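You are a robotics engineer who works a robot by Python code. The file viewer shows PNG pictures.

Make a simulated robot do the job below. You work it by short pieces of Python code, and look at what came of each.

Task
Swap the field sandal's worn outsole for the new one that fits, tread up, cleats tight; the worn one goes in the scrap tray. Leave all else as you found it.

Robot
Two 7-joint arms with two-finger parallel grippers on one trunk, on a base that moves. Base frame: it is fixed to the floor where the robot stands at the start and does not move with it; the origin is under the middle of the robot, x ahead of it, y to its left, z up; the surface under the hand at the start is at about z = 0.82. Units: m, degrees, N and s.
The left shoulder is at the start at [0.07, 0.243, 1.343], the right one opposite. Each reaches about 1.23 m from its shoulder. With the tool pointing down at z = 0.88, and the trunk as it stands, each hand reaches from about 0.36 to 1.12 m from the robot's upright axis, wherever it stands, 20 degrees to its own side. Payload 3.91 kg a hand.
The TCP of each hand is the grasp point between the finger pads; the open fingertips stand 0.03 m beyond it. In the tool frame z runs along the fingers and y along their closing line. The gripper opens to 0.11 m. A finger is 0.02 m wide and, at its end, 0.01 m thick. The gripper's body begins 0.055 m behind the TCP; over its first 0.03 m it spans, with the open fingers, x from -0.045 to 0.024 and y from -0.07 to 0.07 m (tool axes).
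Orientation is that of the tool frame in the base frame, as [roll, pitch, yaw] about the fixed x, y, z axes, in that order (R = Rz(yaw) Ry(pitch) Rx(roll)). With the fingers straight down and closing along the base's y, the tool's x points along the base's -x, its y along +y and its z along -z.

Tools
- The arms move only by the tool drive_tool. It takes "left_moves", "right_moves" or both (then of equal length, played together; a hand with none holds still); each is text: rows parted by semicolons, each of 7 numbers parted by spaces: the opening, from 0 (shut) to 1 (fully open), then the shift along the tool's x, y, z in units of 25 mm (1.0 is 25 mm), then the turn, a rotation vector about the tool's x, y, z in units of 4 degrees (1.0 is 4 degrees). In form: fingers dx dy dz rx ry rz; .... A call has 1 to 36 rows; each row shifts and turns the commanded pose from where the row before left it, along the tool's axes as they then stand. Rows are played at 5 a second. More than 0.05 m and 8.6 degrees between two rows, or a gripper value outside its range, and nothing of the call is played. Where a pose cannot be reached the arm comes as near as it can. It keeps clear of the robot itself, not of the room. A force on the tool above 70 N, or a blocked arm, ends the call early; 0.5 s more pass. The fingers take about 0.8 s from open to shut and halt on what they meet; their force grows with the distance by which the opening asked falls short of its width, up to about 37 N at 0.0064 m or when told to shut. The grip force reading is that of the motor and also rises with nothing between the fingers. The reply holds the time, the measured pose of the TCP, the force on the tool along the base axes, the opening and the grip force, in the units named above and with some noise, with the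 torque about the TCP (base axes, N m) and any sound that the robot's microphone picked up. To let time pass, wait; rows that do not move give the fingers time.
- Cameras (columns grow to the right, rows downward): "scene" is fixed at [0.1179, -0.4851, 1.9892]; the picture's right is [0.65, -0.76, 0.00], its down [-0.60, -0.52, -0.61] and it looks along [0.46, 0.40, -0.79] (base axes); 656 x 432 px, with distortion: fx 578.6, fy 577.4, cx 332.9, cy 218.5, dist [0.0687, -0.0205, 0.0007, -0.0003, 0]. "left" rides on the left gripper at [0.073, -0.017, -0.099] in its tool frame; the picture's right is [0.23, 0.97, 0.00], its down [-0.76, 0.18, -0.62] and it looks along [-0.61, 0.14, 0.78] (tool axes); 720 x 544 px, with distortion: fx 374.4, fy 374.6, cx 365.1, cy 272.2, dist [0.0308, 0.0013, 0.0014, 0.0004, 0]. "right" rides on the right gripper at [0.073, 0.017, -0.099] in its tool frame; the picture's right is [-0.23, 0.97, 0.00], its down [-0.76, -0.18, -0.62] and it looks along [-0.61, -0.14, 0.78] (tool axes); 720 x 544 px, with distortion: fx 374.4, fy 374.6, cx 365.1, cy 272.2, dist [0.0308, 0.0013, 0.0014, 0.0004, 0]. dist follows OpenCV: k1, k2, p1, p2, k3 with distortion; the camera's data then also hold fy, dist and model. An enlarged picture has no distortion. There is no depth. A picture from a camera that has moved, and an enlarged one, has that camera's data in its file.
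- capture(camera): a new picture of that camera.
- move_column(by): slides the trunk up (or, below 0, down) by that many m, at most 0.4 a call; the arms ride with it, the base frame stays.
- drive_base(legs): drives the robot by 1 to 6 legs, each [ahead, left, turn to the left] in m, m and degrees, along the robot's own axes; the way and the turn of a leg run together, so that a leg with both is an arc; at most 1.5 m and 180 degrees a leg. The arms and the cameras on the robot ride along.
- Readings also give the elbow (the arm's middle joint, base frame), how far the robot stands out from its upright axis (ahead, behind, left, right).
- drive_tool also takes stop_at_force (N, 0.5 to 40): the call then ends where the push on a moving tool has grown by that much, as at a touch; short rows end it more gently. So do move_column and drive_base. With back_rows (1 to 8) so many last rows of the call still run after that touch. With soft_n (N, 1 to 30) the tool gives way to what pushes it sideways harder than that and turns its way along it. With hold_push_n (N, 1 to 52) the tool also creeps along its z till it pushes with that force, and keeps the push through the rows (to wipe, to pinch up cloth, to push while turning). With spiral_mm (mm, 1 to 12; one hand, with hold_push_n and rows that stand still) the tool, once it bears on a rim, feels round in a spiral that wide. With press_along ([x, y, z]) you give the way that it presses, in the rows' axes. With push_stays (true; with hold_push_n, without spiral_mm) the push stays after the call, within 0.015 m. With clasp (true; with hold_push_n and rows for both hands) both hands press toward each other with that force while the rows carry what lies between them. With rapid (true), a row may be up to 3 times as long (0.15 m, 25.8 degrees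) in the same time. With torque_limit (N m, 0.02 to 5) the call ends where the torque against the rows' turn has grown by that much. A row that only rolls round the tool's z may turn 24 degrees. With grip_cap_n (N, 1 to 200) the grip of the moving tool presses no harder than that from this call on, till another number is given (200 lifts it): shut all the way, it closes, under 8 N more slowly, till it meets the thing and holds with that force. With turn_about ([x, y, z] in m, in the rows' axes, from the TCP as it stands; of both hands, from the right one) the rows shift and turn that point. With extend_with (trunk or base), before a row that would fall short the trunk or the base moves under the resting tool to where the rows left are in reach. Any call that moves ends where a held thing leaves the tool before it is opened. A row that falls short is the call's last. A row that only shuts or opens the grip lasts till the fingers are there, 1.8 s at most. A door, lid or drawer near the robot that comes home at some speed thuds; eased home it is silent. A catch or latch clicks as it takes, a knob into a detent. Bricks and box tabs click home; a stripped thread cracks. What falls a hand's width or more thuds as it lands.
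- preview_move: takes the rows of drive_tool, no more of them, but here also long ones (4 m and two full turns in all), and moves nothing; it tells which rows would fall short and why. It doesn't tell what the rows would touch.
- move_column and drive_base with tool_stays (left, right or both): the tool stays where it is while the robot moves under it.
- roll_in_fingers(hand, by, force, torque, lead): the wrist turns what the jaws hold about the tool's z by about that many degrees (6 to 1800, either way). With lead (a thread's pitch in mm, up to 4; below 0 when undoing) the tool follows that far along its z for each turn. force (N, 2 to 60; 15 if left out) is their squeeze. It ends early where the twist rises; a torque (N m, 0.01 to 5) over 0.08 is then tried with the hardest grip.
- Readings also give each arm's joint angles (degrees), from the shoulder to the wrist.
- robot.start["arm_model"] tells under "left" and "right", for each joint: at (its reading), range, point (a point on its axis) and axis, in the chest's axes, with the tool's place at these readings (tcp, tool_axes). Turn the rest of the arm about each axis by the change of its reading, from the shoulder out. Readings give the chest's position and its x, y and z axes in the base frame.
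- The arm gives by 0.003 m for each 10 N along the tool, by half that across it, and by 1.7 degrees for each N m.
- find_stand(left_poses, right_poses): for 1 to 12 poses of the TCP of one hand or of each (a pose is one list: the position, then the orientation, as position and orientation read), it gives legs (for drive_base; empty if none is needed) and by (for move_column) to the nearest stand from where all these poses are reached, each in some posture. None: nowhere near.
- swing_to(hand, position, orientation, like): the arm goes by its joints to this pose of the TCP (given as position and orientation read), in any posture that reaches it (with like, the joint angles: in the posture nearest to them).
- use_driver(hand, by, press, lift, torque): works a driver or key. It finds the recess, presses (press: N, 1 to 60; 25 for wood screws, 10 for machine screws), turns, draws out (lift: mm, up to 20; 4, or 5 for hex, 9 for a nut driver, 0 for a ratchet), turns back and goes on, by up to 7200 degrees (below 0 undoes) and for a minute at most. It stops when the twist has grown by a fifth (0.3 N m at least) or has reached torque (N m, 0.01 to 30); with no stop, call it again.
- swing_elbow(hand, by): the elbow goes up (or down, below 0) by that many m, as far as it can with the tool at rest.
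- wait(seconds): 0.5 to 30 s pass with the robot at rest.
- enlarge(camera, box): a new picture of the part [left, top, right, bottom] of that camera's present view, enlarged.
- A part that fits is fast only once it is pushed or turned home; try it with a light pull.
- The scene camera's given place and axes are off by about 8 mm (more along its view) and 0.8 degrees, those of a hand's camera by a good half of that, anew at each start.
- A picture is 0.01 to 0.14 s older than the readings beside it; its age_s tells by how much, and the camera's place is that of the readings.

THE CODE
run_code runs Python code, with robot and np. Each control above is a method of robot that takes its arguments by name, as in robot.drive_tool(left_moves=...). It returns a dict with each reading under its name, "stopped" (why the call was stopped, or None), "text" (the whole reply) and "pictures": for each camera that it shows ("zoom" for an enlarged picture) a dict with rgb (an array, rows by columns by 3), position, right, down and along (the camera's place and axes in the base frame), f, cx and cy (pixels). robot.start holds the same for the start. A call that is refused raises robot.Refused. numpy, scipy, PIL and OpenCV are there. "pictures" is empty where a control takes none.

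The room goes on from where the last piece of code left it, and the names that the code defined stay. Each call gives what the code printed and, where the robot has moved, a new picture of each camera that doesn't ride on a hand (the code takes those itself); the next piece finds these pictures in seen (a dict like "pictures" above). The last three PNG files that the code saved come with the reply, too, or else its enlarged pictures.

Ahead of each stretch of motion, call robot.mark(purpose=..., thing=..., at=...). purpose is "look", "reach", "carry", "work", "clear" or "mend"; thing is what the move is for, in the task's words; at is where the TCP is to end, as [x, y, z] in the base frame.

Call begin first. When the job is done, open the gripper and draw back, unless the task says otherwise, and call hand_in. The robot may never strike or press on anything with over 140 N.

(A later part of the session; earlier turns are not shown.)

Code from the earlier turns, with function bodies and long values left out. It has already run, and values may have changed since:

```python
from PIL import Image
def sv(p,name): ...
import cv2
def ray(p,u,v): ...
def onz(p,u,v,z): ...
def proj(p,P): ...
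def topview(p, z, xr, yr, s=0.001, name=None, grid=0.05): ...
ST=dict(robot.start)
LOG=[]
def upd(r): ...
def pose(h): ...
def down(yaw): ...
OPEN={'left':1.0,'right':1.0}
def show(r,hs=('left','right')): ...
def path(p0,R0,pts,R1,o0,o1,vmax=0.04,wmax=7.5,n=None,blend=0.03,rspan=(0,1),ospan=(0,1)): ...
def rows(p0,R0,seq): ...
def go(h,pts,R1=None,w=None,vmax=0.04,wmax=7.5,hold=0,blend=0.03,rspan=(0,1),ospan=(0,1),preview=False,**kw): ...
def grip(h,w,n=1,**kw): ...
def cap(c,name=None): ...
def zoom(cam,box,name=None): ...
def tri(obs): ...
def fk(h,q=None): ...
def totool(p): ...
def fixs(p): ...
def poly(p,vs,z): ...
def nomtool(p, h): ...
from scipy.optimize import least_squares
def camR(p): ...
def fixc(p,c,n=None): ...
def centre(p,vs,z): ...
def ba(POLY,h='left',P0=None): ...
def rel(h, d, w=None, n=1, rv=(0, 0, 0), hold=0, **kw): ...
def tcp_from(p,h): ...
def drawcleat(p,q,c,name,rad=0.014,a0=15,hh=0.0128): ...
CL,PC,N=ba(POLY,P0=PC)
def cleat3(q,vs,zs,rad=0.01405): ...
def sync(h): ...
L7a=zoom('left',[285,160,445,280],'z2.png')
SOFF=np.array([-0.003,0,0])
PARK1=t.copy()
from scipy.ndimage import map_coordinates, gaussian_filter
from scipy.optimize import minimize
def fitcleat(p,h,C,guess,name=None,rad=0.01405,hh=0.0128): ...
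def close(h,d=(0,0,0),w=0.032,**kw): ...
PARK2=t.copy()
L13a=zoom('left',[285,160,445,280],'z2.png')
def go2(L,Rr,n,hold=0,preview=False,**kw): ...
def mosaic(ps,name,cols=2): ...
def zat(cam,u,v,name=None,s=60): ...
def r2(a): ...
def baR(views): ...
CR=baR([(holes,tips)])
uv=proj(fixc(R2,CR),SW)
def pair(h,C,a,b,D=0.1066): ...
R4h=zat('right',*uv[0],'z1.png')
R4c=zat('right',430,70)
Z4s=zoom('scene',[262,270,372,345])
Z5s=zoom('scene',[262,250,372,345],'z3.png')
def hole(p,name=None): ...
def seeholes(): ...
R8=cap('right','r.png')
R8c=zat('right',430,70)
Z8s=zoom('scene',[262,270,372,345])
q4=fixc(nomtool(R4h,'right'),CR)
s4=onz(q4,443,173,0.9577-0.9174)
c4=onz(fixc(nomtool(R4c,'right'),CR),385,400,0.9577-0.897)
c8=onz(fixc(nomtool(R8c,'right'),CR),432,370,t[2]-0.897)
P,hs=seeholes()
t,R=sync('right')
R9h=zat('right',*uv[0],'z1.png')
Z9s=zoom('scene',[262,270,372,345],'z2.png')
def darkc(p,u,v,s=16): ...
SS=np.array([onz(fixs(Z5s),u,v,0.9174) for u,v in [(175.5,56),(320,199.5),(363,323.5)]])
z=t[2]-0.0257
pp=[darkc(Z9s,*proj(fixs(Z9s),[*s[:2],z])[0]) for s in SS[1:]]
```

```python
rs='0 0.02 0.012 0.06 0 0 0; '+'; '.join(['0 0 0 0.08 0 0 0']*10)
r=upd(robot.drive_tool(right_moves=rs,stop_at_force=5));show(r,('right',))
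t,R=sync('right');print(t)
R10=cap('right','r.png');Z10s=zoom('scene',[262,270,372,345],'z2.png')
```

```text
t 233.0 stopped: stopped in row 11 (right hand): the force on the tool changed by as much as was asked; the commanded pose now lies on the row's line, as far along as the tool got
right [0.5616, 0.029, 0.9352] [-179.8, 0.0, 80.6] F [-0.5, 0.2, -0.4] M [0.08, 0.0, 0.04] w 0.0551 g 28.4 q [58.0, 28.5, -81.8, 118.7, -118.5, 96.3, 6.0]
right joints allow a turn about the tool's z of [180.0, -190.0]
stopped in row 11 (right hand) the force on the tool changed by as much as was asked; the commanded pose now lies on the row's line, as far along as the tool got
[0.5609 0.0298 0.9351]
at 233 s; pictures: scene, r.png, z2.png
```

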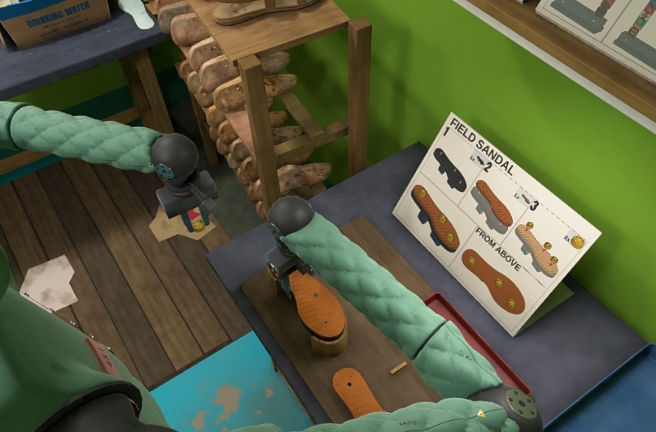

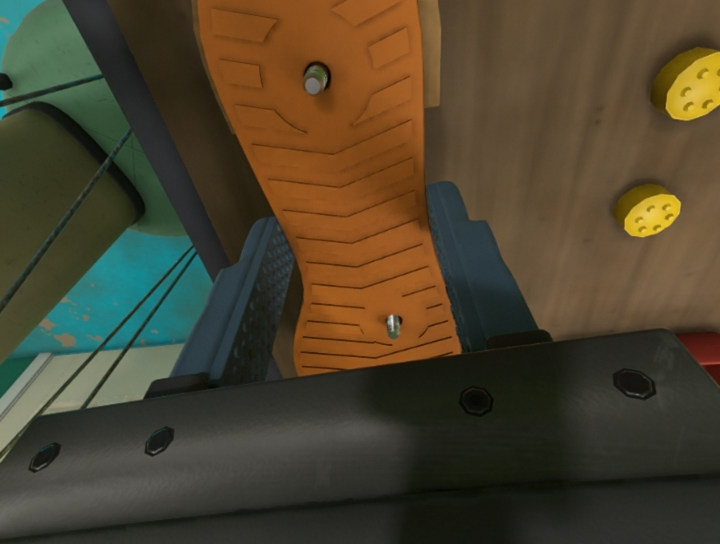

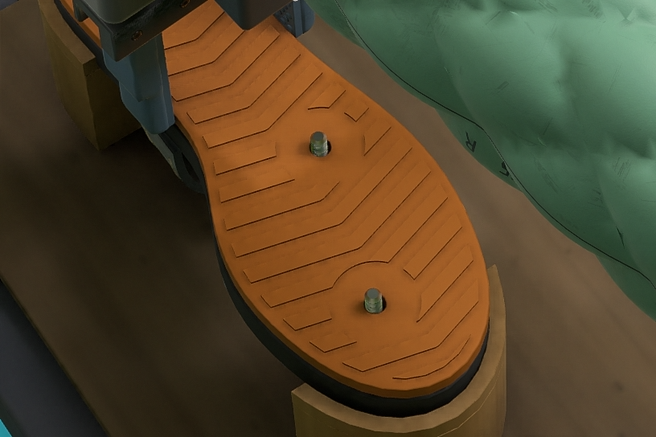

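```python
robot.mark(purpose='clear',thing='new outsole',at=[0.68,-0.34,1.02])
r=grip('right',0.07)
t,R=sync('right');sync('left')
A=dict(pts=[[0.5205,-0.0805,0.994]],R=down(245),pre=5)
B=dict(pts=[[t[0],t[1],1.0],[0.68,-0.34,1.02]],blend=0.04,post=3)
r=go2(A,B,20,hold=1,preview=True)
assert 'every row is in reach' in r['text']
robot.mark(purpose='carry',thing='toe cleat',at=[0.5205,-0.0805,0.949])
r=go2(A,B,20,hold=1);print(r['left_elbow'],r['right_elbow'])
L20=cap('left','l.png');L20a=zoom('left',[275,130,455,266],'z1.png');print(sync('left')[0])
Z11s=zoom('scene',[262,250,372,345],'z2.png')
```

```text
t 233.6 stopped: None
right [0.5611, 0.0285, 0.9349] [-179.7, 0.1, 80.6] F [-1.2, -0.3, -1.1] M [0.02, -0.01, -0.01] w 0.0701 g 0.1 q [57.9, 28.5, -81.8, 118.7, -118.5, 96.3, 6.0]
left_mean force [-0.19, 0.17, -0.26]
right_mean force [0.15, 0.03, -0.04]
right joints allow a turn about the tool's z of [180.0, -190.0]
every row is in reach
t 238.6 stopped: None
left [0.5209, -0.0818, 0.9928] [-179.6, 0.1, -114.9] F [0.0, 0.1, -0.6] M [0.02, 0.03, 0.02] w 0.0265 g 21.8 q [55.1, 21.4, -75.5, 122.3, 61.3, -106.5, 157.4]
right [0.6808, -0.3408, 1.0172] [-179.7, 0.0, 80.6] F [0.5, -0.1, 0.4] M [-0.02, 0.0, 0.0] w 0.0701 g 0.0 q [61.5, 61.6, -70.6, 114.8, -104.7, 90.1, -29.6]
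left joints allow a turn about the tool's z of [340.0, -20.0]
right joints allow a turn about the tool's z of [200.0, -140.0]
[0.4999, 0.4072, 1.0621] [0.3286, -0.6993, 1.2233]
[ 0.5209 -0.0813  0.9922]
at 239 s; pictures: scene, l.png, z1.png, z2.png
```

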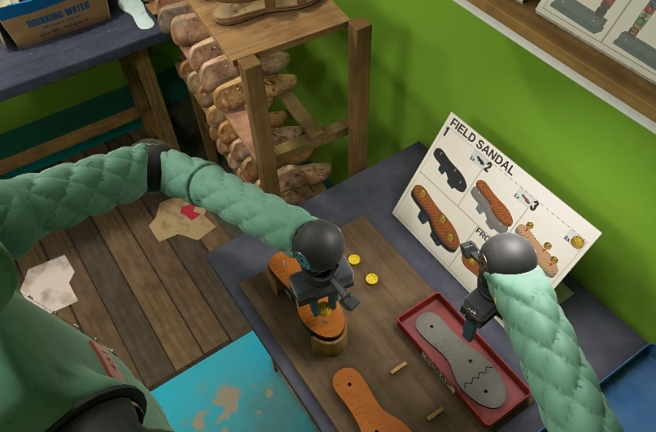

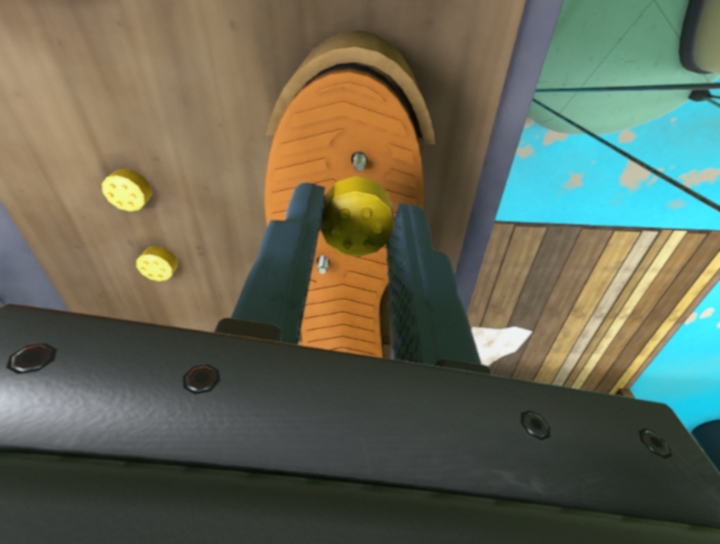

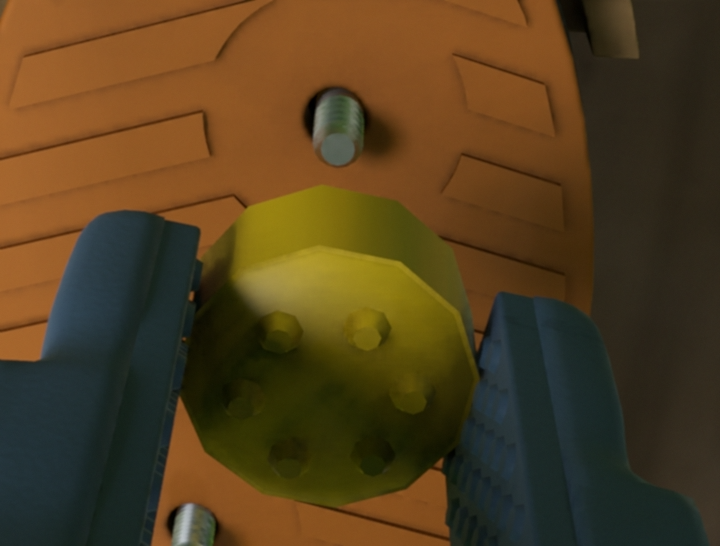

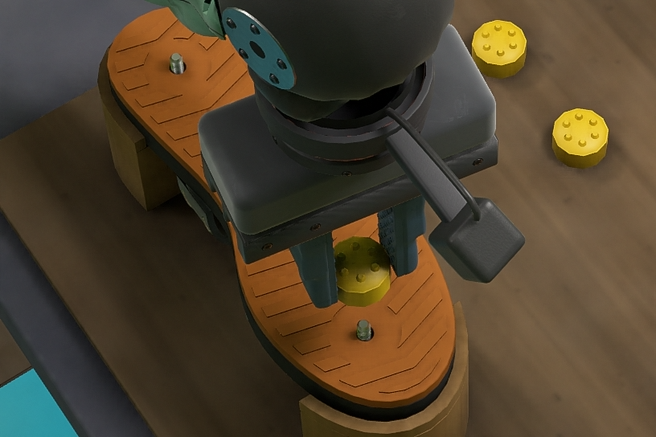

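```python
ZT=0.9174;ZS=0.9083
def lt(p): return fixc(nomtool(p,'left'),CL)
def trackplane(pa,za,pb,zb,guess=(0,0),name=None):
    # rigid shift (+ scale) of the outsole's tread between two left pictures, in the tool frame
    s=0.0001;xr=(-0.03,0.05);yr=(-0.045,0.045)
    def prep(p,z):
        im=topview(lt(p),z,xr,yr,s,grid=0).astype(np.float32)
        m=((im[...,0]>1.45*im[...,1])&(im[...,1]>1.25*im[...,2])&(im[...,0]>25)).astype(np.uint8)
        m=cv2.morphologyEx(m,cv2.MORPH_CLOSE,np.ones((11,11),np.uint8));m=cv2.erode(m,np.ones((21,21),np.uint8)).astype(np.float32)
        g=np.log(im[...,0]+10);g=gaussian_filter(g,2)-gaussian_filter(g*m,12)/(gaussian_filter(m,12)+1e-4)
        return g*m,m
    A,ma=prep(pa,za);B,mb=prep(pb,zb)
    I,J=np.nonzero(mb[::2,::2]);I*=2;J*=2;X=np.stack([xr[1]-I*s,yr[1]-J*s],1);b=B[I,J];cam=lt(pb)['position']
    def warp(x):
        Xb=cam[:2]+(X-cam[:2])*(zb+x[3]/1000-cam[2])/(zb-cam[2])
        Xa=(Xb-x[:2]/1000)@r2(np.radians(x[2]));return [(xr[1]-Xa[:,0])/s,(yr[1]-Xa[:,1])/s]
    def f(x):
        c=warp(x);a=map_coordinates(A,c,order=1);m=map_coordinates(ma,c,order=1)
        return -(a*b).sum()/np.sqrt((a*a).sum()*(b*b*m).sum()+1e-9)
    g=np.array(guess)*1000;c=[np.array([g[0]+i,g[1]+j,0,0.]) for i in np.arange(-3,3.1,0.5) for j in np.arange(-3,3.1,0.5)]
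    x0=min(c,key=f);sol=minimize(f,x0,method='Nelder-Mead',options=dict(initial_simplex=np.vstack([x0,x0+np.eye(4)*0.4]),xatol=0.01,fatol=1e-5))
    x=sol.x;print('track',x,sol.fun)
    return lambda P:np.r_[r2(np.radians(x[2]))@P[:2]+x[:2]/1000,P[2]-za+zb+x[3]/1000]
t,R=sync('left');za=t[2]-ZS
stud=onz(lt(L20a),338,149,t[2]-ZT);cl=fitcleat(L20a,'left',CL,[0,0,0.022]);print(stud,cl,t+R.apply(stud))
cl=np.array([0.001,-0.0002,0.022])
LA=zoom('left',[220,50,500,262])
d=stud-cl;r=rel('left',[d[0],d[1],d[2]-0.0128-0.003],n=5,hold=1)
t,R=sync('left');LB=zoom('left',[220,50,500,262],'z1.png')
T=trackplane(LA,za,LB,t[2]-ZS,-d[:2]);print(t,T(stud),T(stud)-cl)
```

```text
[ 0.002  -0.      0.0746] (array([ 0.0405, -0.0095, -0.0376]), np.float64(7.6), np.float64(1611.3)) [ 0.5204 -0.083   0.9174]
t 240.0 stopped: None
left [0.5181, -0.082, 0.956] [-179.7, 0.1, -114.9] F [-0.1, 0.4, -0.2] M [0.02, -0.02, 0.02] w 0.0265 g 21.7 q [53.4, 21.8, -77.0, 121.3, 58.7, -104.8, 156.4]
left joints allow a turn about the tool's z of [340.0, -20.0]
track [-1.3157 -2.6361  0.1811 -1.8716] -0.8364423513412476
[ 0.5183 -0.0819  0.9565] [ 0.0007 -0.0027  0.0373] [-0.0003 -0.0025  0.0153]
at 240 s; pictures: scene, z1.png
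```

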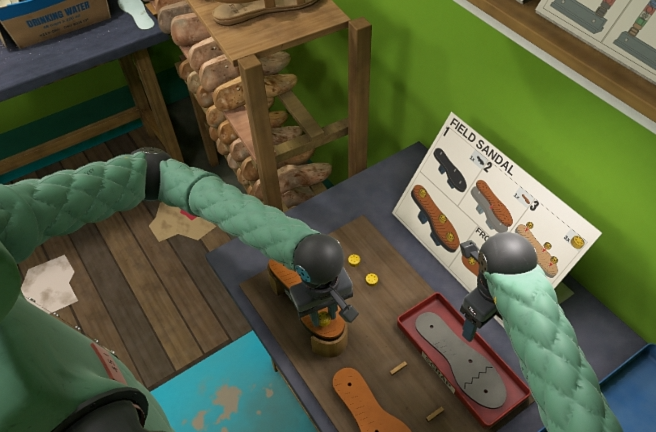

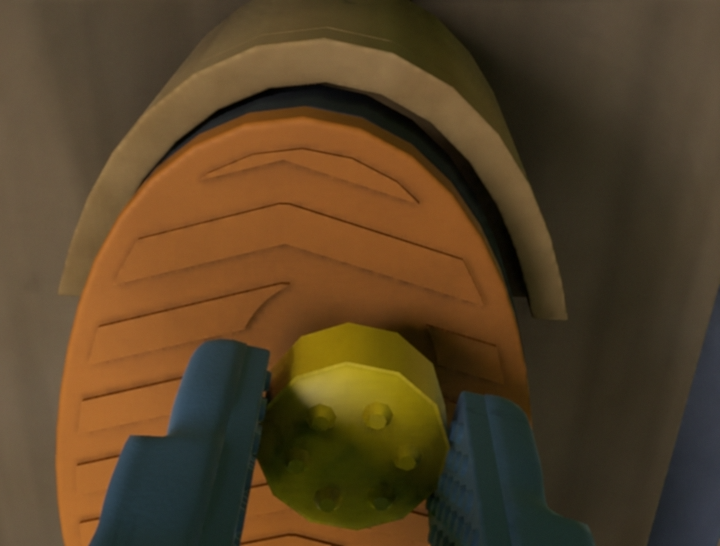

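```python
def where(name=None):
    t,R=sync('left');LB=zoom('left',[220,50,500,262],name)
    T=trackplane(LA,za,LB,t[2]-ZS,(cl-stud)[:2]);print(t,'stud-cleat',T(stud)-cl);return T(stud)-cl
r=rel('left',[-0.0003,-0.0022,0.001],n=1,hold=1)
e=where('z1.png')
```

```text
t 240.6 stopped: None
left [0.5219, -0.0831, 0.9552] [-179.7, 0.1, -114.9] F [0.3, 0.6, 0.2] M [0.03, 0.01, -0.01] w 0.0265 g 22.4 q [53.5, 21.6, -77.0, 120.8, 58.7, -104.7, 156.1]
left joints allow a turn about the tool's z of [340.0, -20.0]
track [-1.5471  0.959   0.1143 -0.8091] -0.8281351327896118
[ 0.5222 -0.0826  0.9552] stud-cleat [-0.0006  0.0011  0.015 ]
at 241 s; pictures: scene, z1.png
```

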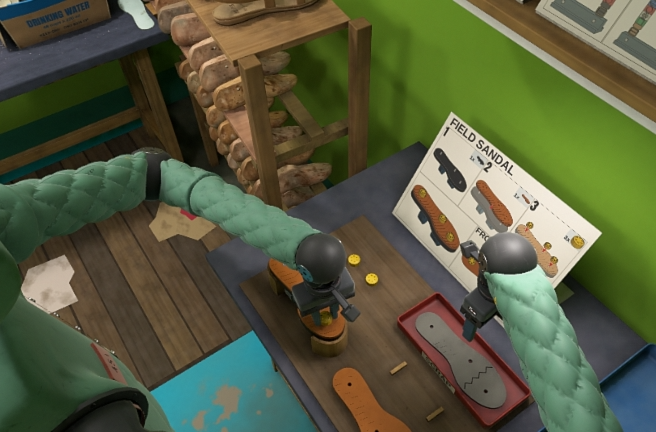

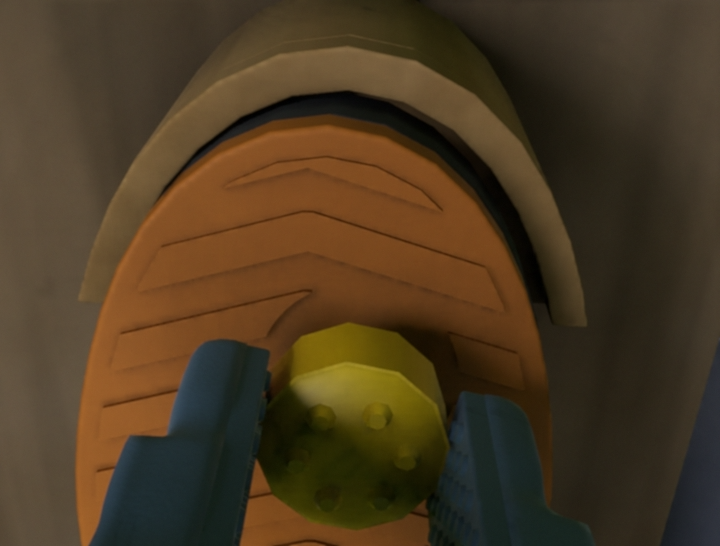

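```python
def seat(dx,dy,n=8):
    rs='0 %.4f %.4f 0.03 0 0 0; '%(dx/0.025,dy/0.025)+'; '.join(['0 0 0 0.05 0 0 0']*n)
    r=upd(robot.drive_tool(left_moves=rs,stop_at_force=4));show(r,('left',));return r
r=seat(-0.0003,0.0006)
e=where('z1.png');Z12s=zoom('scene',[262,270,372,345],'z2.png')
```

```text
t 243.4 stopped: stopped in row 9 (left hand): the force on the tool changed by as much as was asked; the commanded pose now lies on the row's line, as far along as the tool got
left [0.522, -0.083, 0.9468] [-180.0, 0.1, -115.0] F [-2.2, 0.6, 0.6] M [-0.01, 0.02, 0.0] w 0.0265 g 21.2 q [52.9, 21.8, -77.3, 120.4, 58.2, -104.1, 155.6]
left joints allow a turn about the tool's z of [340.0, -20.0]
stopped in row 9 (left hand) the force on the tool changed by as much as was asked; the commanded pose now lies on the row's line, as far along as the tool got
track [-0.592  -0.2957  0.0602 -1.8271] -0.8282290101051331
[ 0.5218 -0.0823  0.9467] stud-cleat [ 0.0004 -0.0001  0.0055]
at 243 s; pictures: scene, z1.png, z2.png
```

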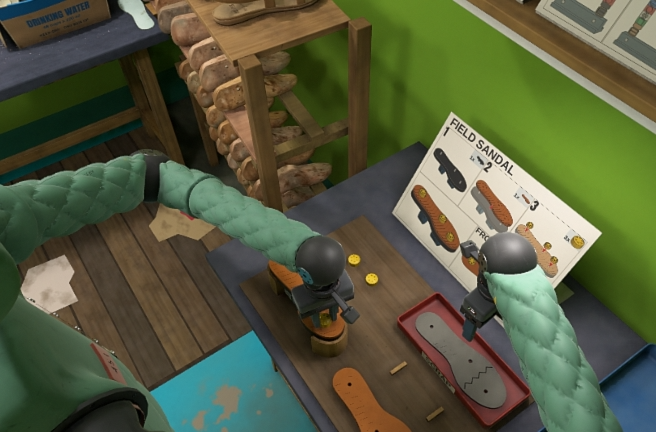

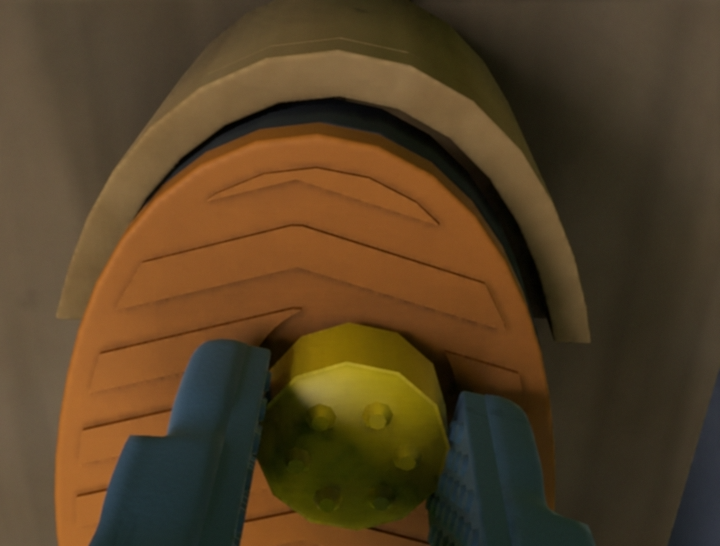

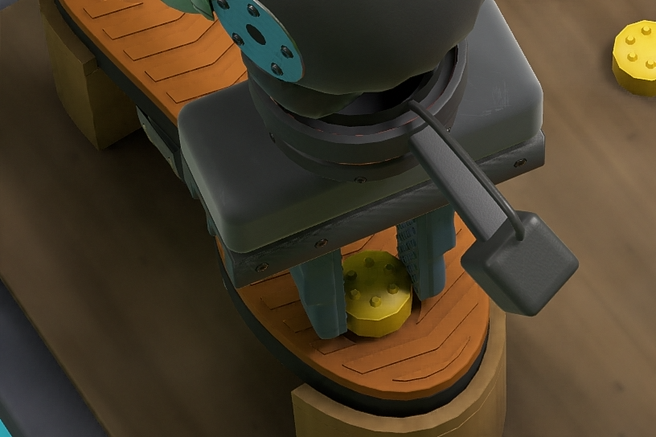

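```python
robot.mark(purpose='work',thing='toe cleat',at=[0.5215,-0.082,0.943])
r=upd(robot.roll_in_fingers(hand='left',by=1500,force=25,torque=0.4,lead=1.5));show(r,('left',));print(r['left_elbow'])
OPEN['left']=r['left_gripper_width']/0.11
e=where('z1.png');Z12s=zoom('scene',[262,270,372,345],'z2.png')
L21a=zoom('left',[285,160,445,280]);print(fitcleat(L21a,'left',CL,[0,0,0.022],'z3.png'))
```

```text
t 295.1 stopped: the twist at the wrist rose to the torque asked for
left [0.5202, -0.0822, 0.9439] [-179.5, 0.2, 104.3] F [-0.1, 0.2, -0.4] M [0.01, 0.03, 0.03] w 0.0413 g 0.0 q [56.0, 22.5, -80.8, 120.6, 60.2, -100.8, 16.6]
left_mean force [0.27, -0.46, 0.35]
right_mean force [0.29, 0.08, 0.04]
fingers rolled 1094.0
strokes 9
[0.5, 0.4182, 1.0589]
track [-4.2491 -1.5985  0.2665  0.2133] -0.1305965781211853
[ 0.5194 -0.0819  0.9436] stud-cleat [-0.0033 -0.0014  0.0044]
(array([ 0.0304, -0.0006, -0.0234]), np.float64(-6.8), np.float64(2192.8))
at 295 s; pictures: scene, z1.png, z2.png, z3.png
```

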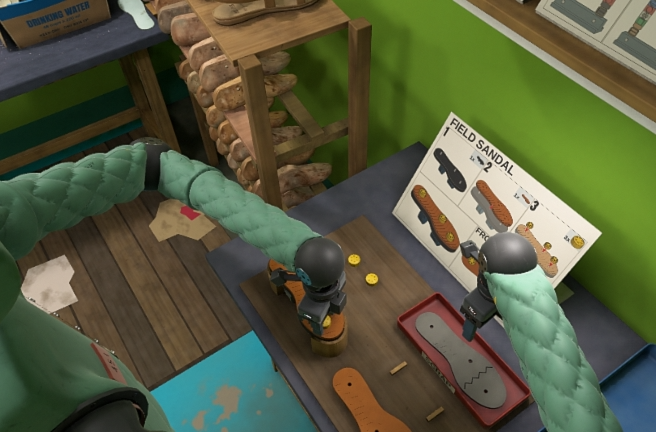

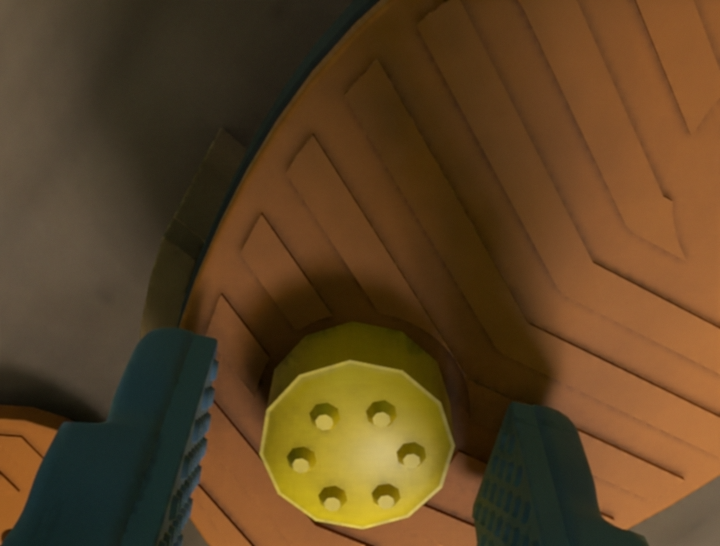

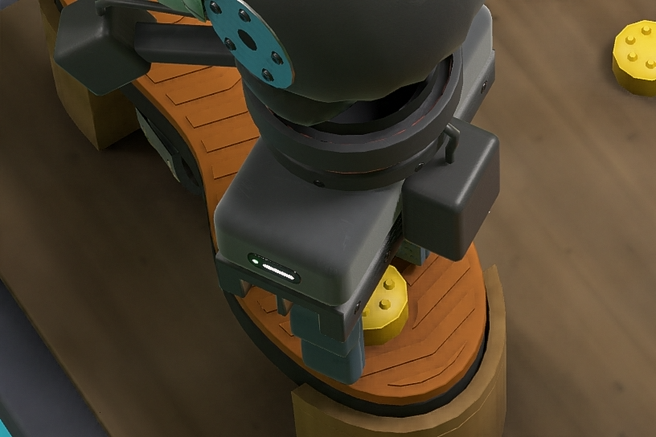

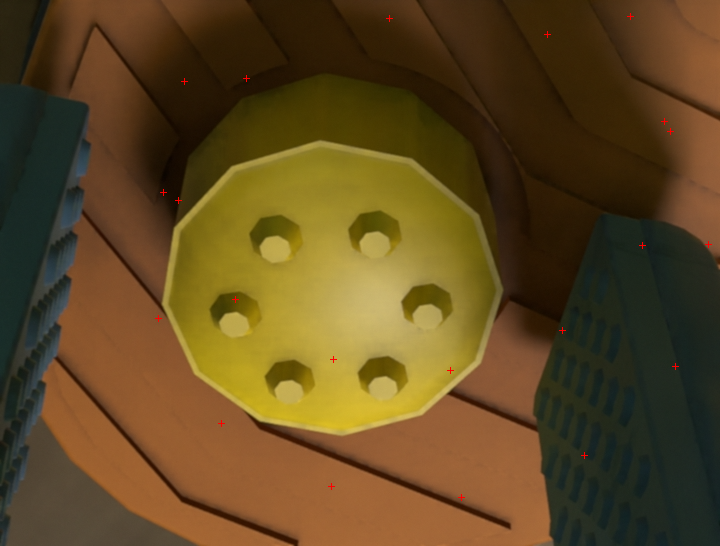

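```python
v21=[(320,141),(412,157),(480,213),(503,289),(483,361),(424,413),(344,435),(260,421),(193,374),(163,304),(173,229),(230,167)]
c=cleat3(lt(L21a),v21,(0.02,0.03));t,R=pose('left');print(c,t+R.apply(c[0]))
print(LOG[-1]['text'][-400:])
im=L21a['rgb'];print(im[100,330],im[200,300],im[300,380],im[480,330],im[120,180],im[150,210],im[170,470],im[170,500])
def fitcleat(p,h,C,guess,name=None,rad=0.01405,hh=0.0128):
    q=fixc(nomtool(p,h),C); im=gaussian_filter(p['rgb'].astype(float),(0.7,0.7,0))
    mask=(((im[...,1]-im[...,2])>0.42*im[...,1]+1)&(im[...,1]>0.74*im[...,0])).astype(np.uint8)
    mask=cv2.morphologyEx(mask,cv2.MORPH_OPEN,np.ones((5,5),np.uint8))
    n,lab=cv2.connectedComponents(mask); u,v=proj(q,np.array(guess)+[0.008,0,0])[0]
    ids,cnt=np.unique(lab[max(0,int(v)-40):int(v)+40,max(0,int(u)-40):int(u)+40],return_counts=True); cnt[ids==0]=0
    mm=(lab==ids[np.argmax(cnt)]).astype(np.uint8)
    hull=cv2.convexHull(np.argwhere(mm)[:,::-1].astype(np.float32))[:,0]
    th=np.radians(np.arange(0,360,5));Dv=np.stack([np.cos(th),np.sin(th)]);sup=(hull@Dv).max(0)
    def pts(x):
        a=np.radians(x[3]*1000+30*np.arange(12));r=np.stack([rad*np.cos(a),rad*np.sin(a),0*a],1)+x[:3]
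        return proj(q,np.vstack([r,r+[0,0,hh]]))
    best=min([least_squares(lambda x:(pts(x)@Dv).max(0)-sup,np.r_[guess,a0/1000],loss='soft_l1',x_scale=0.001) for a0 in (5,15,25)],key=lambda s:s.cost)
    x=best.x
    if name:
        o=p['rgb'].astype(np.uint8).copy()
        for u,v in pts(x): cv2.drawMarker(o,(int(round(u)),int(round(v))),(255,0,0),cv2.MARKER_CROSS,7,1)
        Image.fromarray(o).save(name)
    return x[:3],round((x[3]*1000)%30-15,1),round(best.cost,1)
for p in (L21a,L20a,L7a,L13a): print(fitcleat(p,'left',CL,[0,0,0.022]))
print([onz(fixs(Z11s),u,v,0.842)+SOFF for u,v in [(499.5,42.5),(580.5,132)]],PARK1,PARK2)
for u,v in [(121,193),(152,266)]: print(onz(fixc(L20,CL),u,v,0.842))
```

```text
(array([0.0017, 0.0003, 0.0218]), np.float64(0.01405), np.float64(13.6)) [ 0.5191 -0.0803  0.9218]
6, -29.5]
right_elbow: [0.3306, -0.7023, 1.2212]
trunk travel left (down, up): [-0.787, 0.153]
robot x, y, heading: [0.0007, -0.0012, -0.0]
stands out: [0.741, 0.27, 0.49, 0.797]
chest position: [0.0123, -0.0027, 1.3408]
chest axes: [[1.0, 0.0004, -0.0086], [-0.0004, 1.0, 0.0028], [0.0086, -0.0028, 1.0]]
fingers rolled: 1094.0
strokes: 9
stopped: the twist at the wrist rose to the torque asked for
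[68 55  1] [154 134  37] [204 184 112] [157  98  53] [32 18  1] [63 52 10] [55 42  2] [48 29 14]
(array([0.0011, 0.0004, 0.0226]), np.float64(-0.3), np.float64(24.3))
(array([ 0.0007, -0.0001,  0.0227]), np.float64(-0.8), np.float64(22.3))
(array([ 0.0012, -0.0003,  0.0212]), np.float64(0.6), np.float64(262.4))
(array([ 0.0014, -0.0001,  0.0217]), np.float64(-2.2), np.float64(186.8))
[array([0.7146, 0.0013, 0.842 ]), array([ 0.6997, -0.0645,  0.842 ])] [ 0.7154 -0.0001  0.8646] [ 0.7007 -0.0641  0.8668]
[ 0.699  -0.0672  0.842 ]
[ 0.7137 -0.0033  0.842 ]
at 295 s; pictures: none, as the robot has not moved
```

```python
def fetch(P,thing):
    t,R=sync('left')
    robot.mark(purpose='reach',thing=thing,at=[P[0],P[1],0.8635])
    go('left',[[t[0],t[1],0.985],[P[0],P[1],0.975],[P[0],P[1],0.88]],down(180),w=0.04,rspan=(0.1,0.9),blend=0.025,hold=1)
    p=zoom('left',[285,150,445,270]);c,a,cost=fitcleat(p,'left',CL,[0,0,0.038],'z1.png');t,R=sync('left');print(c,a,cost,t,t+R.apply(c))
    return c,a
c,a=fetch([0.7003,-0.0645],'middle cleat')
```

```text
t 299.0 stopped: None
left [0.7019, -0.0639, 0.881] [-179.9, 0.1, -179.9] F [0.3, 0.4, -0.1] M [0.01, -0.01, -0.02] w 0.0413 g 0.1 q [53.0, 20.1, -72.3, 97.7, 55.5, -96.4, 69.9]
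left joints allow a turn about the tool's z of [250.0, -120.0]
[ 0.003  -0.0004  0.0376] 0.3 94.5 [ 0.7013 -0.0642  0.881 ] [ 0.6983 -0.0647  0.8434]
at 299 s; pictures: scene, z1.png
```

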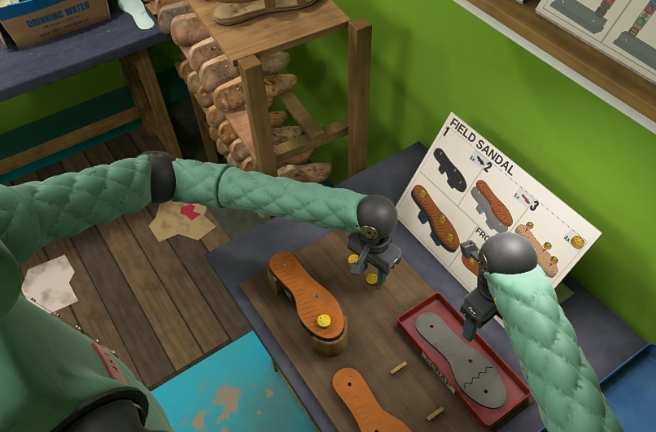

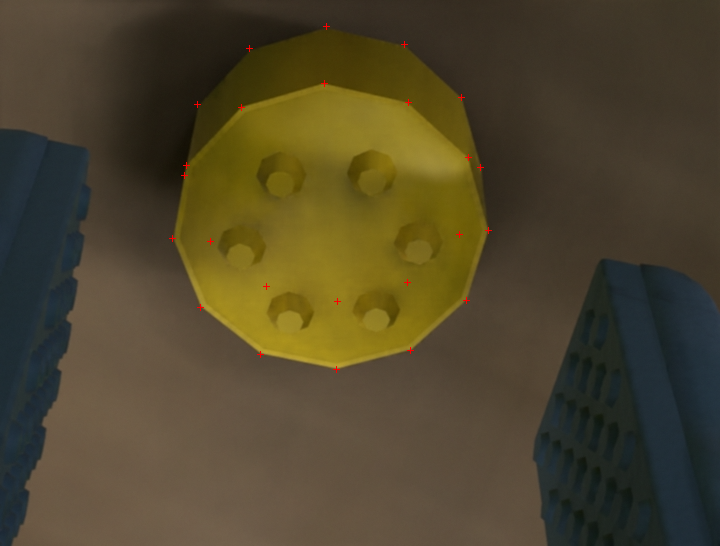

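```python
def atdepth(c,z):
    o=lt(L21a)['position'];return o+(c-o)*(z-o[2])/(c[2]-o[2])
def take(d):
    rel('left',d,n=3,w=0.036)
    p=zoom('left',[285,160,445,280]);c,a,cost=fitcleat(p,'left',CL,[0,0,0.022]);t,R=sync('left');c2=atdepth(c,(c[2]+0.0008+t[2]-0.842)/2);print(c,c2,cost)
    assert np.linalg.norm(c2[:2])<0.003
    close('left',[0.7*(c2[0]-0.0004),0.7*c2[1],c2[2]-0.022])
def over(S,thing,yaw=245):
    t,R=sync('left')
    robot.mark(purpose='carry',thing=thing,at=[S[0],S[1],0.947])
    go('left',[[t[0],t[1],0.994],[S[0],S[1],0.993]],down(yaw),rspan=(0.15,0.95),blend=0.05,vmax=0.03,hold=2)
    print(sync('left')[0])
take([0.0013,-0.0003,0.0168])
assert 0.025<ST['left_gripper_width']<0.028
over([0.555,-0.0245],'middle cleat')
L22=cap('left','l.png');L22a=zoom('left',[275,130,455,266]);print(fitcleat(L22a,'left',CL,[0,0,0.022],'z1.png'))
```

```text
t 300.4 stopped: None
left [0.7004, -0.0652, 0.8635] [179.9, -0.1, -179.9] F [-0.4, -0.1, 0.3] M [0.01, -0.03, 0.02] w 0.0353 g 0.0 q [52.1, 19.9, -72.8, 96.8, 54.7, -95.5, 69.5]
left joints allow a turn about the tool's z of [250.0, -130.0]
[ 0.001  -0.0004  0.0203] [ 0.0005 -0.0003  0.0211] 314.6
t 301.4 stopped: None
left [0.7001, -0.0651, 0.8643] [-180.0, 0.0, 180.0] F [-0.5, 0.6, -0.7] M [0.01, -0.02, 0.02] w 0.0264 g 21.1 q [52.1, 20.0, -72.7, 96.9, 54.7, -95.5, 69.5]
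left joints allow a turn about the tool's z of [250.0, -130.0]
t 304.8 stopped: None
left [0.5534, -0.0273, 0.9937] [-179.9, 0.2, -115.1] F [0.5, -0.7, -0.2] M [-0.05, -0.01, -0.02] w 0.0264 g 21.1 q [56.4, 27.5, -73.6, 122.8, 63.7, -104.9, 152.3]
left_mean force [-0.15, 0.06, 0.24]
right_mean force [-0.11, -0.24, 0.14]
left joints allow a turn about the tool's z of [330.0, -20.0]
[ 0.5535 -0.0268  0.9934]
(array([ 0.0007, -0.0001,  0.0223]), np.float64(-0.1), np.float64(16.8))
at 305 s; pictures: scene, l.png, z1.png
```

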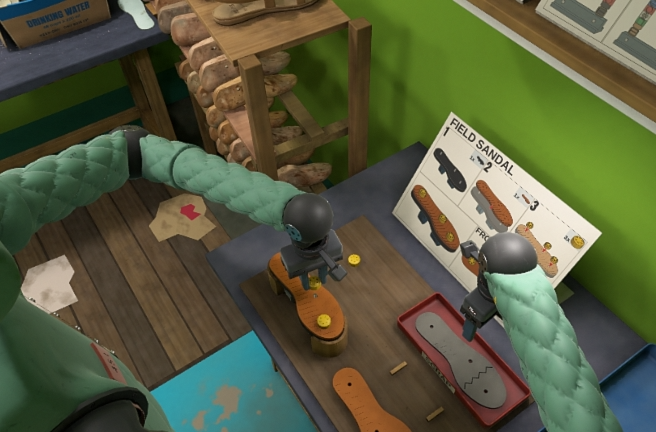

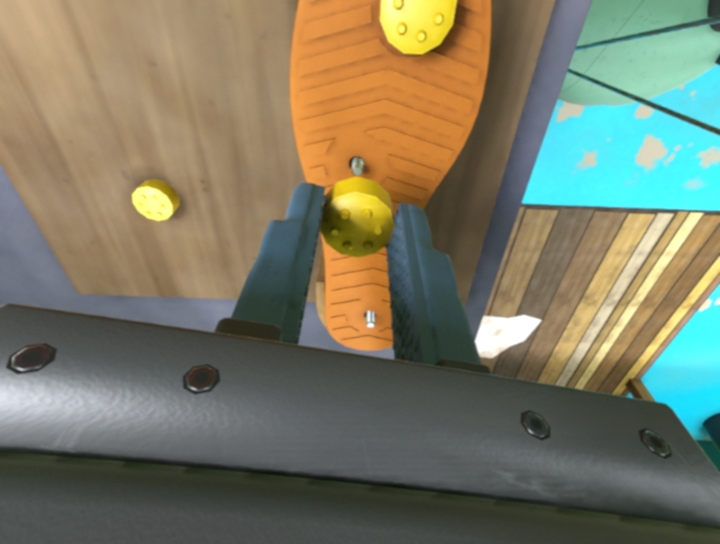

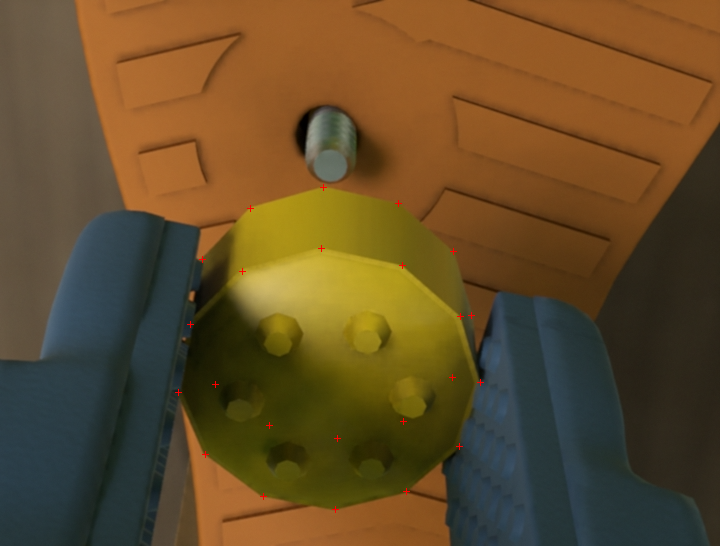

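```python
t,R=pose('left');za=t[2]-ZS
stud=onz(lt(L22a),330,165,t[2]-ZT);cl=np.array([0.0007,-0.0001,0.0223]);print(stud,t+R.apply(stud))
LA=zoom('left',[220,50,500,262])
sway=R.inv().apply(np.array([0.555,-0.0245,0.993])-t);d=stud-cl-0.5*sway;print(sway,d)
r=rel('left',[d[0],d[1],d[2]-0.0128-0.003],n=7,hold=2)
e=where('z1.png')
```

```text
[-0.0008 -0.0004  0.076 ] [ 0.5544 -0.0261  0.9174]
[-0.0027 -0.0004  0.0005] [-0.0002 -0.0001  0.0535]
t 306.7 stopped: None
left [0.5538, -0.0255, 0.9565] [-179.9, 0.1, -115.2] F [-0.3, 0.8, 0.5] M [0.03, 0.01, 0.0] w 0.0264 g 21.4 q [54.6, 28.0, -75.8, 121.3, 60.6, -102.1, 150.9]
left_mean force [-0.12, -0.16, -0.41]
right_mean force [0.3, -0.15, -0.21]
left joints allow a turn about the tool's z of [330.0, -30.0]
track [ 0.5602 -0.6253  0.0078  0.2016] -0.9234893918037415
[ 0.5539 -0.0256  0.9562] stud-cleat [-0.001  -0.0009  0.0167]
at 307 s; pictures: scene, z1.png
```

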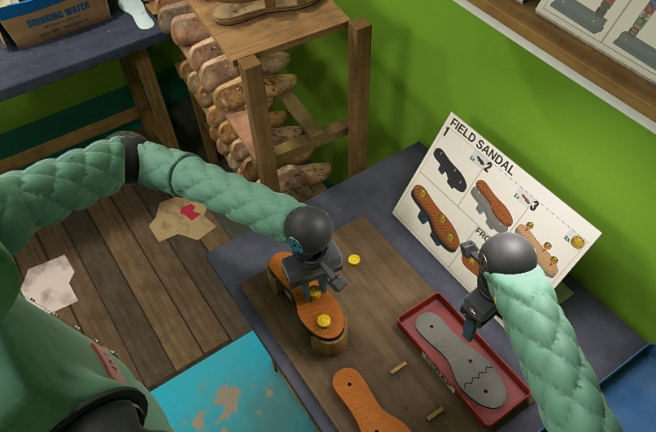

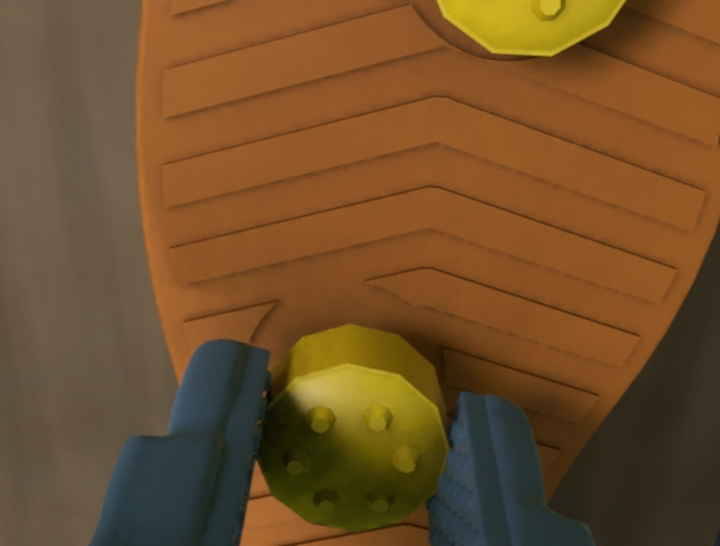

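```python
r=seat(-0.0008,-0.0007,n=10)
e=where()
assert r['stopped'] and pose('left')[0][2]<0.949 and np.linalg.norm(e[:2])<0.0015
def tighten(thing):
    t,R=pose('left')
    robot.mark(purpose='work',thing=thing,at=[t[0],t[1],0.943])
    r=upd(robot.roll_in_fingers(hand='left',by=1500,force=25,torque=0.4,lead=1.5));show(r,('left',));print(r['left_elbow'])
    OPEN['left']=r['left_gripper_width']/0.11
    t,R=sync('left');p=zoom('left',[285,160,445,280]);c,a,cost=fitcleat(p,'left',CL,[0,0,0.022],'z3.png');print(c,a,cost,t+R.apply(c));return p
L23a=tighten('middle cleat')
Z13s=zoom('scene',[262,250,372,345],'z2.png')
```

```text
t 309.4 stopped: stopped in row 11 (left hand): the force on the tool changed by as much as was asked; the commanded pose now lies on the row's line, as far along as the tool got
left [0.5551, -0.0246, 0.9463] [-179.9, 0.4, -115.1] F [-2.0, 0.5, 0.7] M [0.01, 0.01, 0.03] w 0.0264 g 21.4 q [54.0, 28.2, -76.1, 120.7, 59.7, -101.5, 150.3]
left joints allow a turn about the tool's z of [330.0, -30.0]
stopped in row 11 (left hand) the force on the tool changed by as much as was asked; the commanded pose now lies on the row's line, as far along as the tool got
track [ 1.5366  0.1744 -0.1417 -0.5029] -0.8498685956001282
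[ 0.5554 -0.0246  0.9463] stud-cleat [ 0.     -0.0001  0.0061]
t 362.3 stopped: the twist at the wrist rose to the torque asked for
left [0.5554, -0.0259, 0.9431] [179.9, -0.4, 103.7] F [0.0, -0.4, 0.5] M [0.01, 0.02, 0.0] w 0.0413 g 0.1 q [53.8, 28.0, -76.2, 120.4, 59.6, -101.7, 9.0]
left_mean force [-0.22, -0.16, 0.09]
right_mean force [-0.1, 0.01, 0.18]
fingers rolled 1098.0
strokes 9
[0.4726, 0.4657, 1.0579]
[ 0.0013 -0.0008  0.0229] -1.8 44.2 [ 0.5541 -0.0237  0.9208]
at 362 s; pictures: scene, z3.png, z2.png
```

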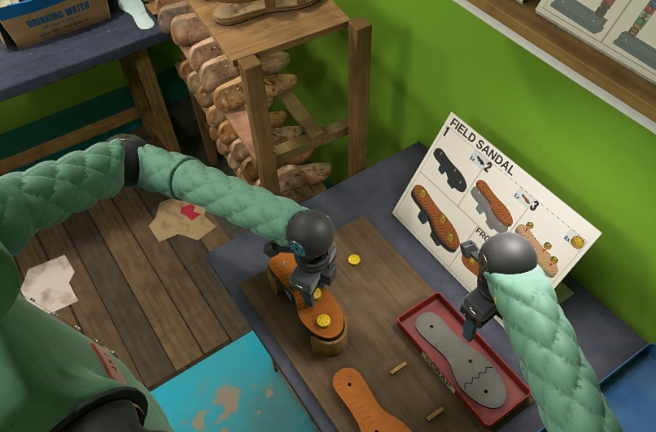

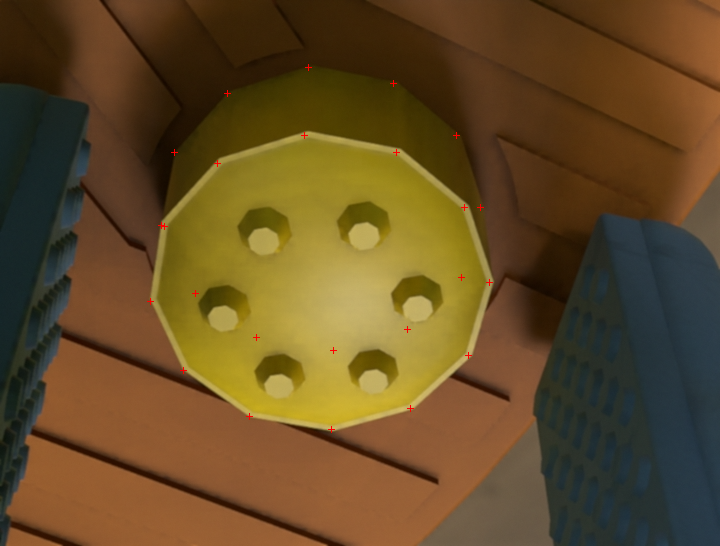

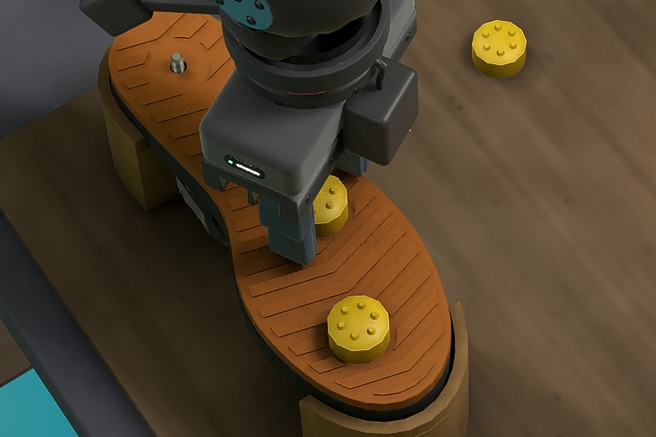

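```python
c,a=fetch([0.7143,-0.0003],'heel cleat')
t,R=pose('left');c2=atdepth(c,t[2]-0.8422);sway=R.inv().apply(np.array([0.7143,-0.0003,0.88])-t);d=c2-[0.0005,0,0.022]-0.4*sway;print(c2,sway,d)
assert np.linalg.norm(d[:2])<0.005 and 0.013<d[2]<0.02 and abs(a)<5
take(d)
assert 0.025<ST['left_gripper_width']<0.028
HS=[0.569,0.0808]
over(HS,'heel cleat')
L24=cap('left','l.png');L24a=zoom('left',[275,130,455,266]);print(fitcleat(L24a,'left',CL,[0,0,0.022],'z1.png'))
```

```text
t 366.2 stopped: None
left [0.7134, -0.0028, 0.8815] [-179.8, 0.3, -179.7] F [0.6, -0.6, 0.4] M [0.02, 0.0, 0.0] w 0.0413 g 0.1 q [49.8, 24.9, -67.3, 99.9, 54.3, -97.6, 65.0]
left joints allow a turn about the tool's z of [250.0, -130.0]
[-0.0004  0.0017  0.0376] 1.0 11.4 [ 0.7132 -0.0014  0.8807] [0.7138 0.0001 0.8431]
[-0.0009  0.0018  0.0385] [-0.0012  0.0011  0.0007] [-0.0009  0.0014  0.0162]
t 367.3 stopped: None
left [0.7152, -0.0014, 0.864] [-179.8, 0.2, -179.8] F [-0.4, -0.1, 0.3] M [0.02, 0.04, -0.01] w 0.0353 g 0.1 q [49.1, 24.7, -67.7, 98.7, 53.5, -96.5, 64.4]
left joints allow a turn about the tool's z of [250.0, -130.0]
[0.0007 0.0013 0.0197] [-0.0001  0.0015  0.0211] 837.0
t 368.3 stopped: None
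left [0.7155, 0.0012, 0.8636] [-179.9, -0.1, -179.9] F [-0.1, 0.6, 0.4] M [0.03, -0.01, 0.02] w 0.0264 g 22.1 q [49.2, 24.8, -67.6, 98.6, 53.7, -96.7, 64.2]
left joints allow a turn about the tool's z of [250.0, -130.0]
t 371.8 stopped: None
left [0.5678, 0.082, 0.9925] [-179.7, 0.0, -115.0] F [-0.2, -0.1, 0.1] M [0.0, 0.04, 0.0] w 0.0264 g 21.5 q [52.4, 39.0, -67.7, 126.6, 64.0, -103.4, 143.5]
left_mean force [-0.32, 0.27, -0.04]
right_mean force [-0.07, 0.04, -0.09]
left joints allow a turn about the tool's z of [320.0, -30.0]
[0.5675 0.0821 0.9923]
(array([-0.0006,  0.    ,  0.0234]), np.float64(0.2), np.float64(30.7))
at 372 s; pictures: scene, l.png, z1.png
```

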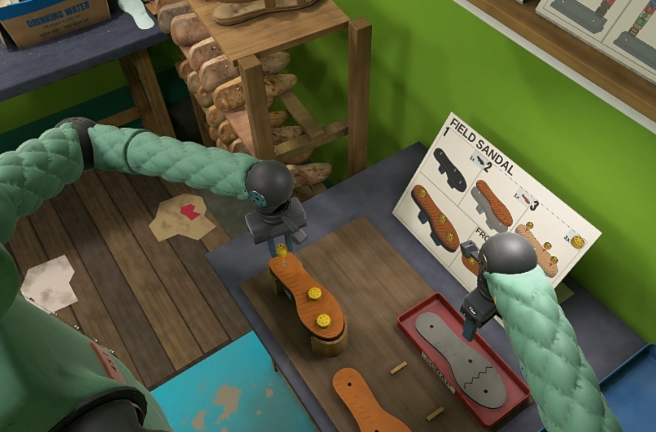

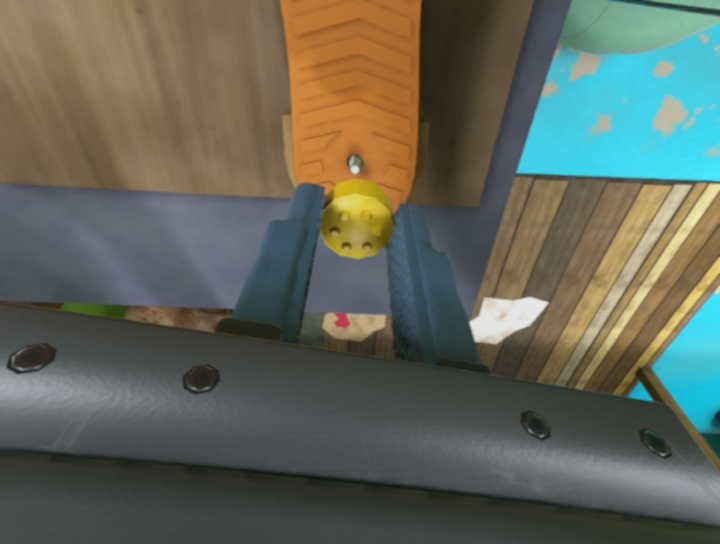

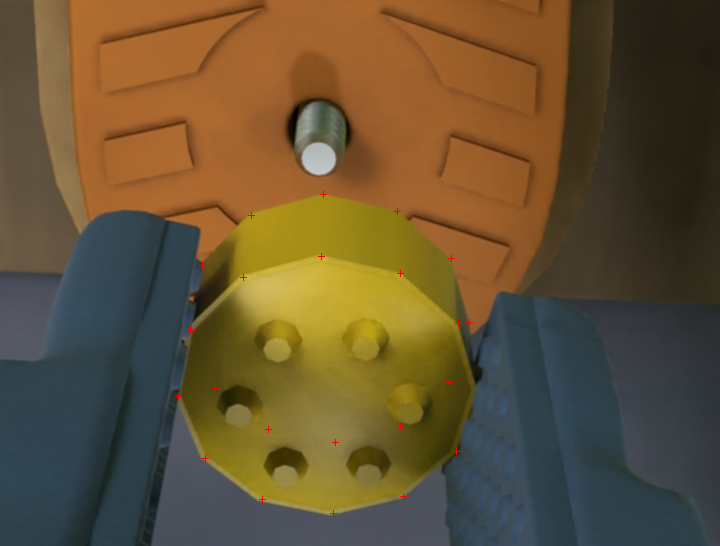

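```python
t,R=pose('left');za=t[2]-ZS
stud=onz(lt(L24a),319,158,t[2]-ZT);cl=np.array([-0.0005,0.0,0.0232]);print(stud,t+R.apply(stud))
LA=zoom('left',[220,50,500,262])
sway=R.inv().apply(np.array([*HS,0.993])-t);d=stud-cl-0.3*sway;print(sway,d)
r=rel('left',[d[0],d[1],d[2]-0.0128-0.003],n=7,hold=2)
e=where('z1.png')
```

```text
[ 0.0002 -0.002   0.0749] [0.5696 0.0808 0.9174]
[ 0.0005 -0.0019 -0.0006] [ 0.0006 -0.0014  0.0519]
t 373.7 stopped: None
left [0.57, 0.0796, 0.9556] [-179.7, 0.0, -115.0] F [0.2, 0.0, 0.0] M [0.01, 0.03, -0.03] w 0.0264 g 21.6 q [50.7, 39.1, -69.9, 124.8, 60.9, -100.6, 142.3]
left_mean force [0.32, 0.14, -0.23]
right_mean force [-0.22, 0.0, 0.31]
left joints allow a turn about the tool's z of [320.0, -40.0]
track [-0.7271  1.6637  0.0683 -0.4757] -0.8448352217674255
[0.5698 0.08   0.9552] stud-cleat [-0.     -0.0003  0.0141]
at 374 s; pictures: scene, z1.png
```

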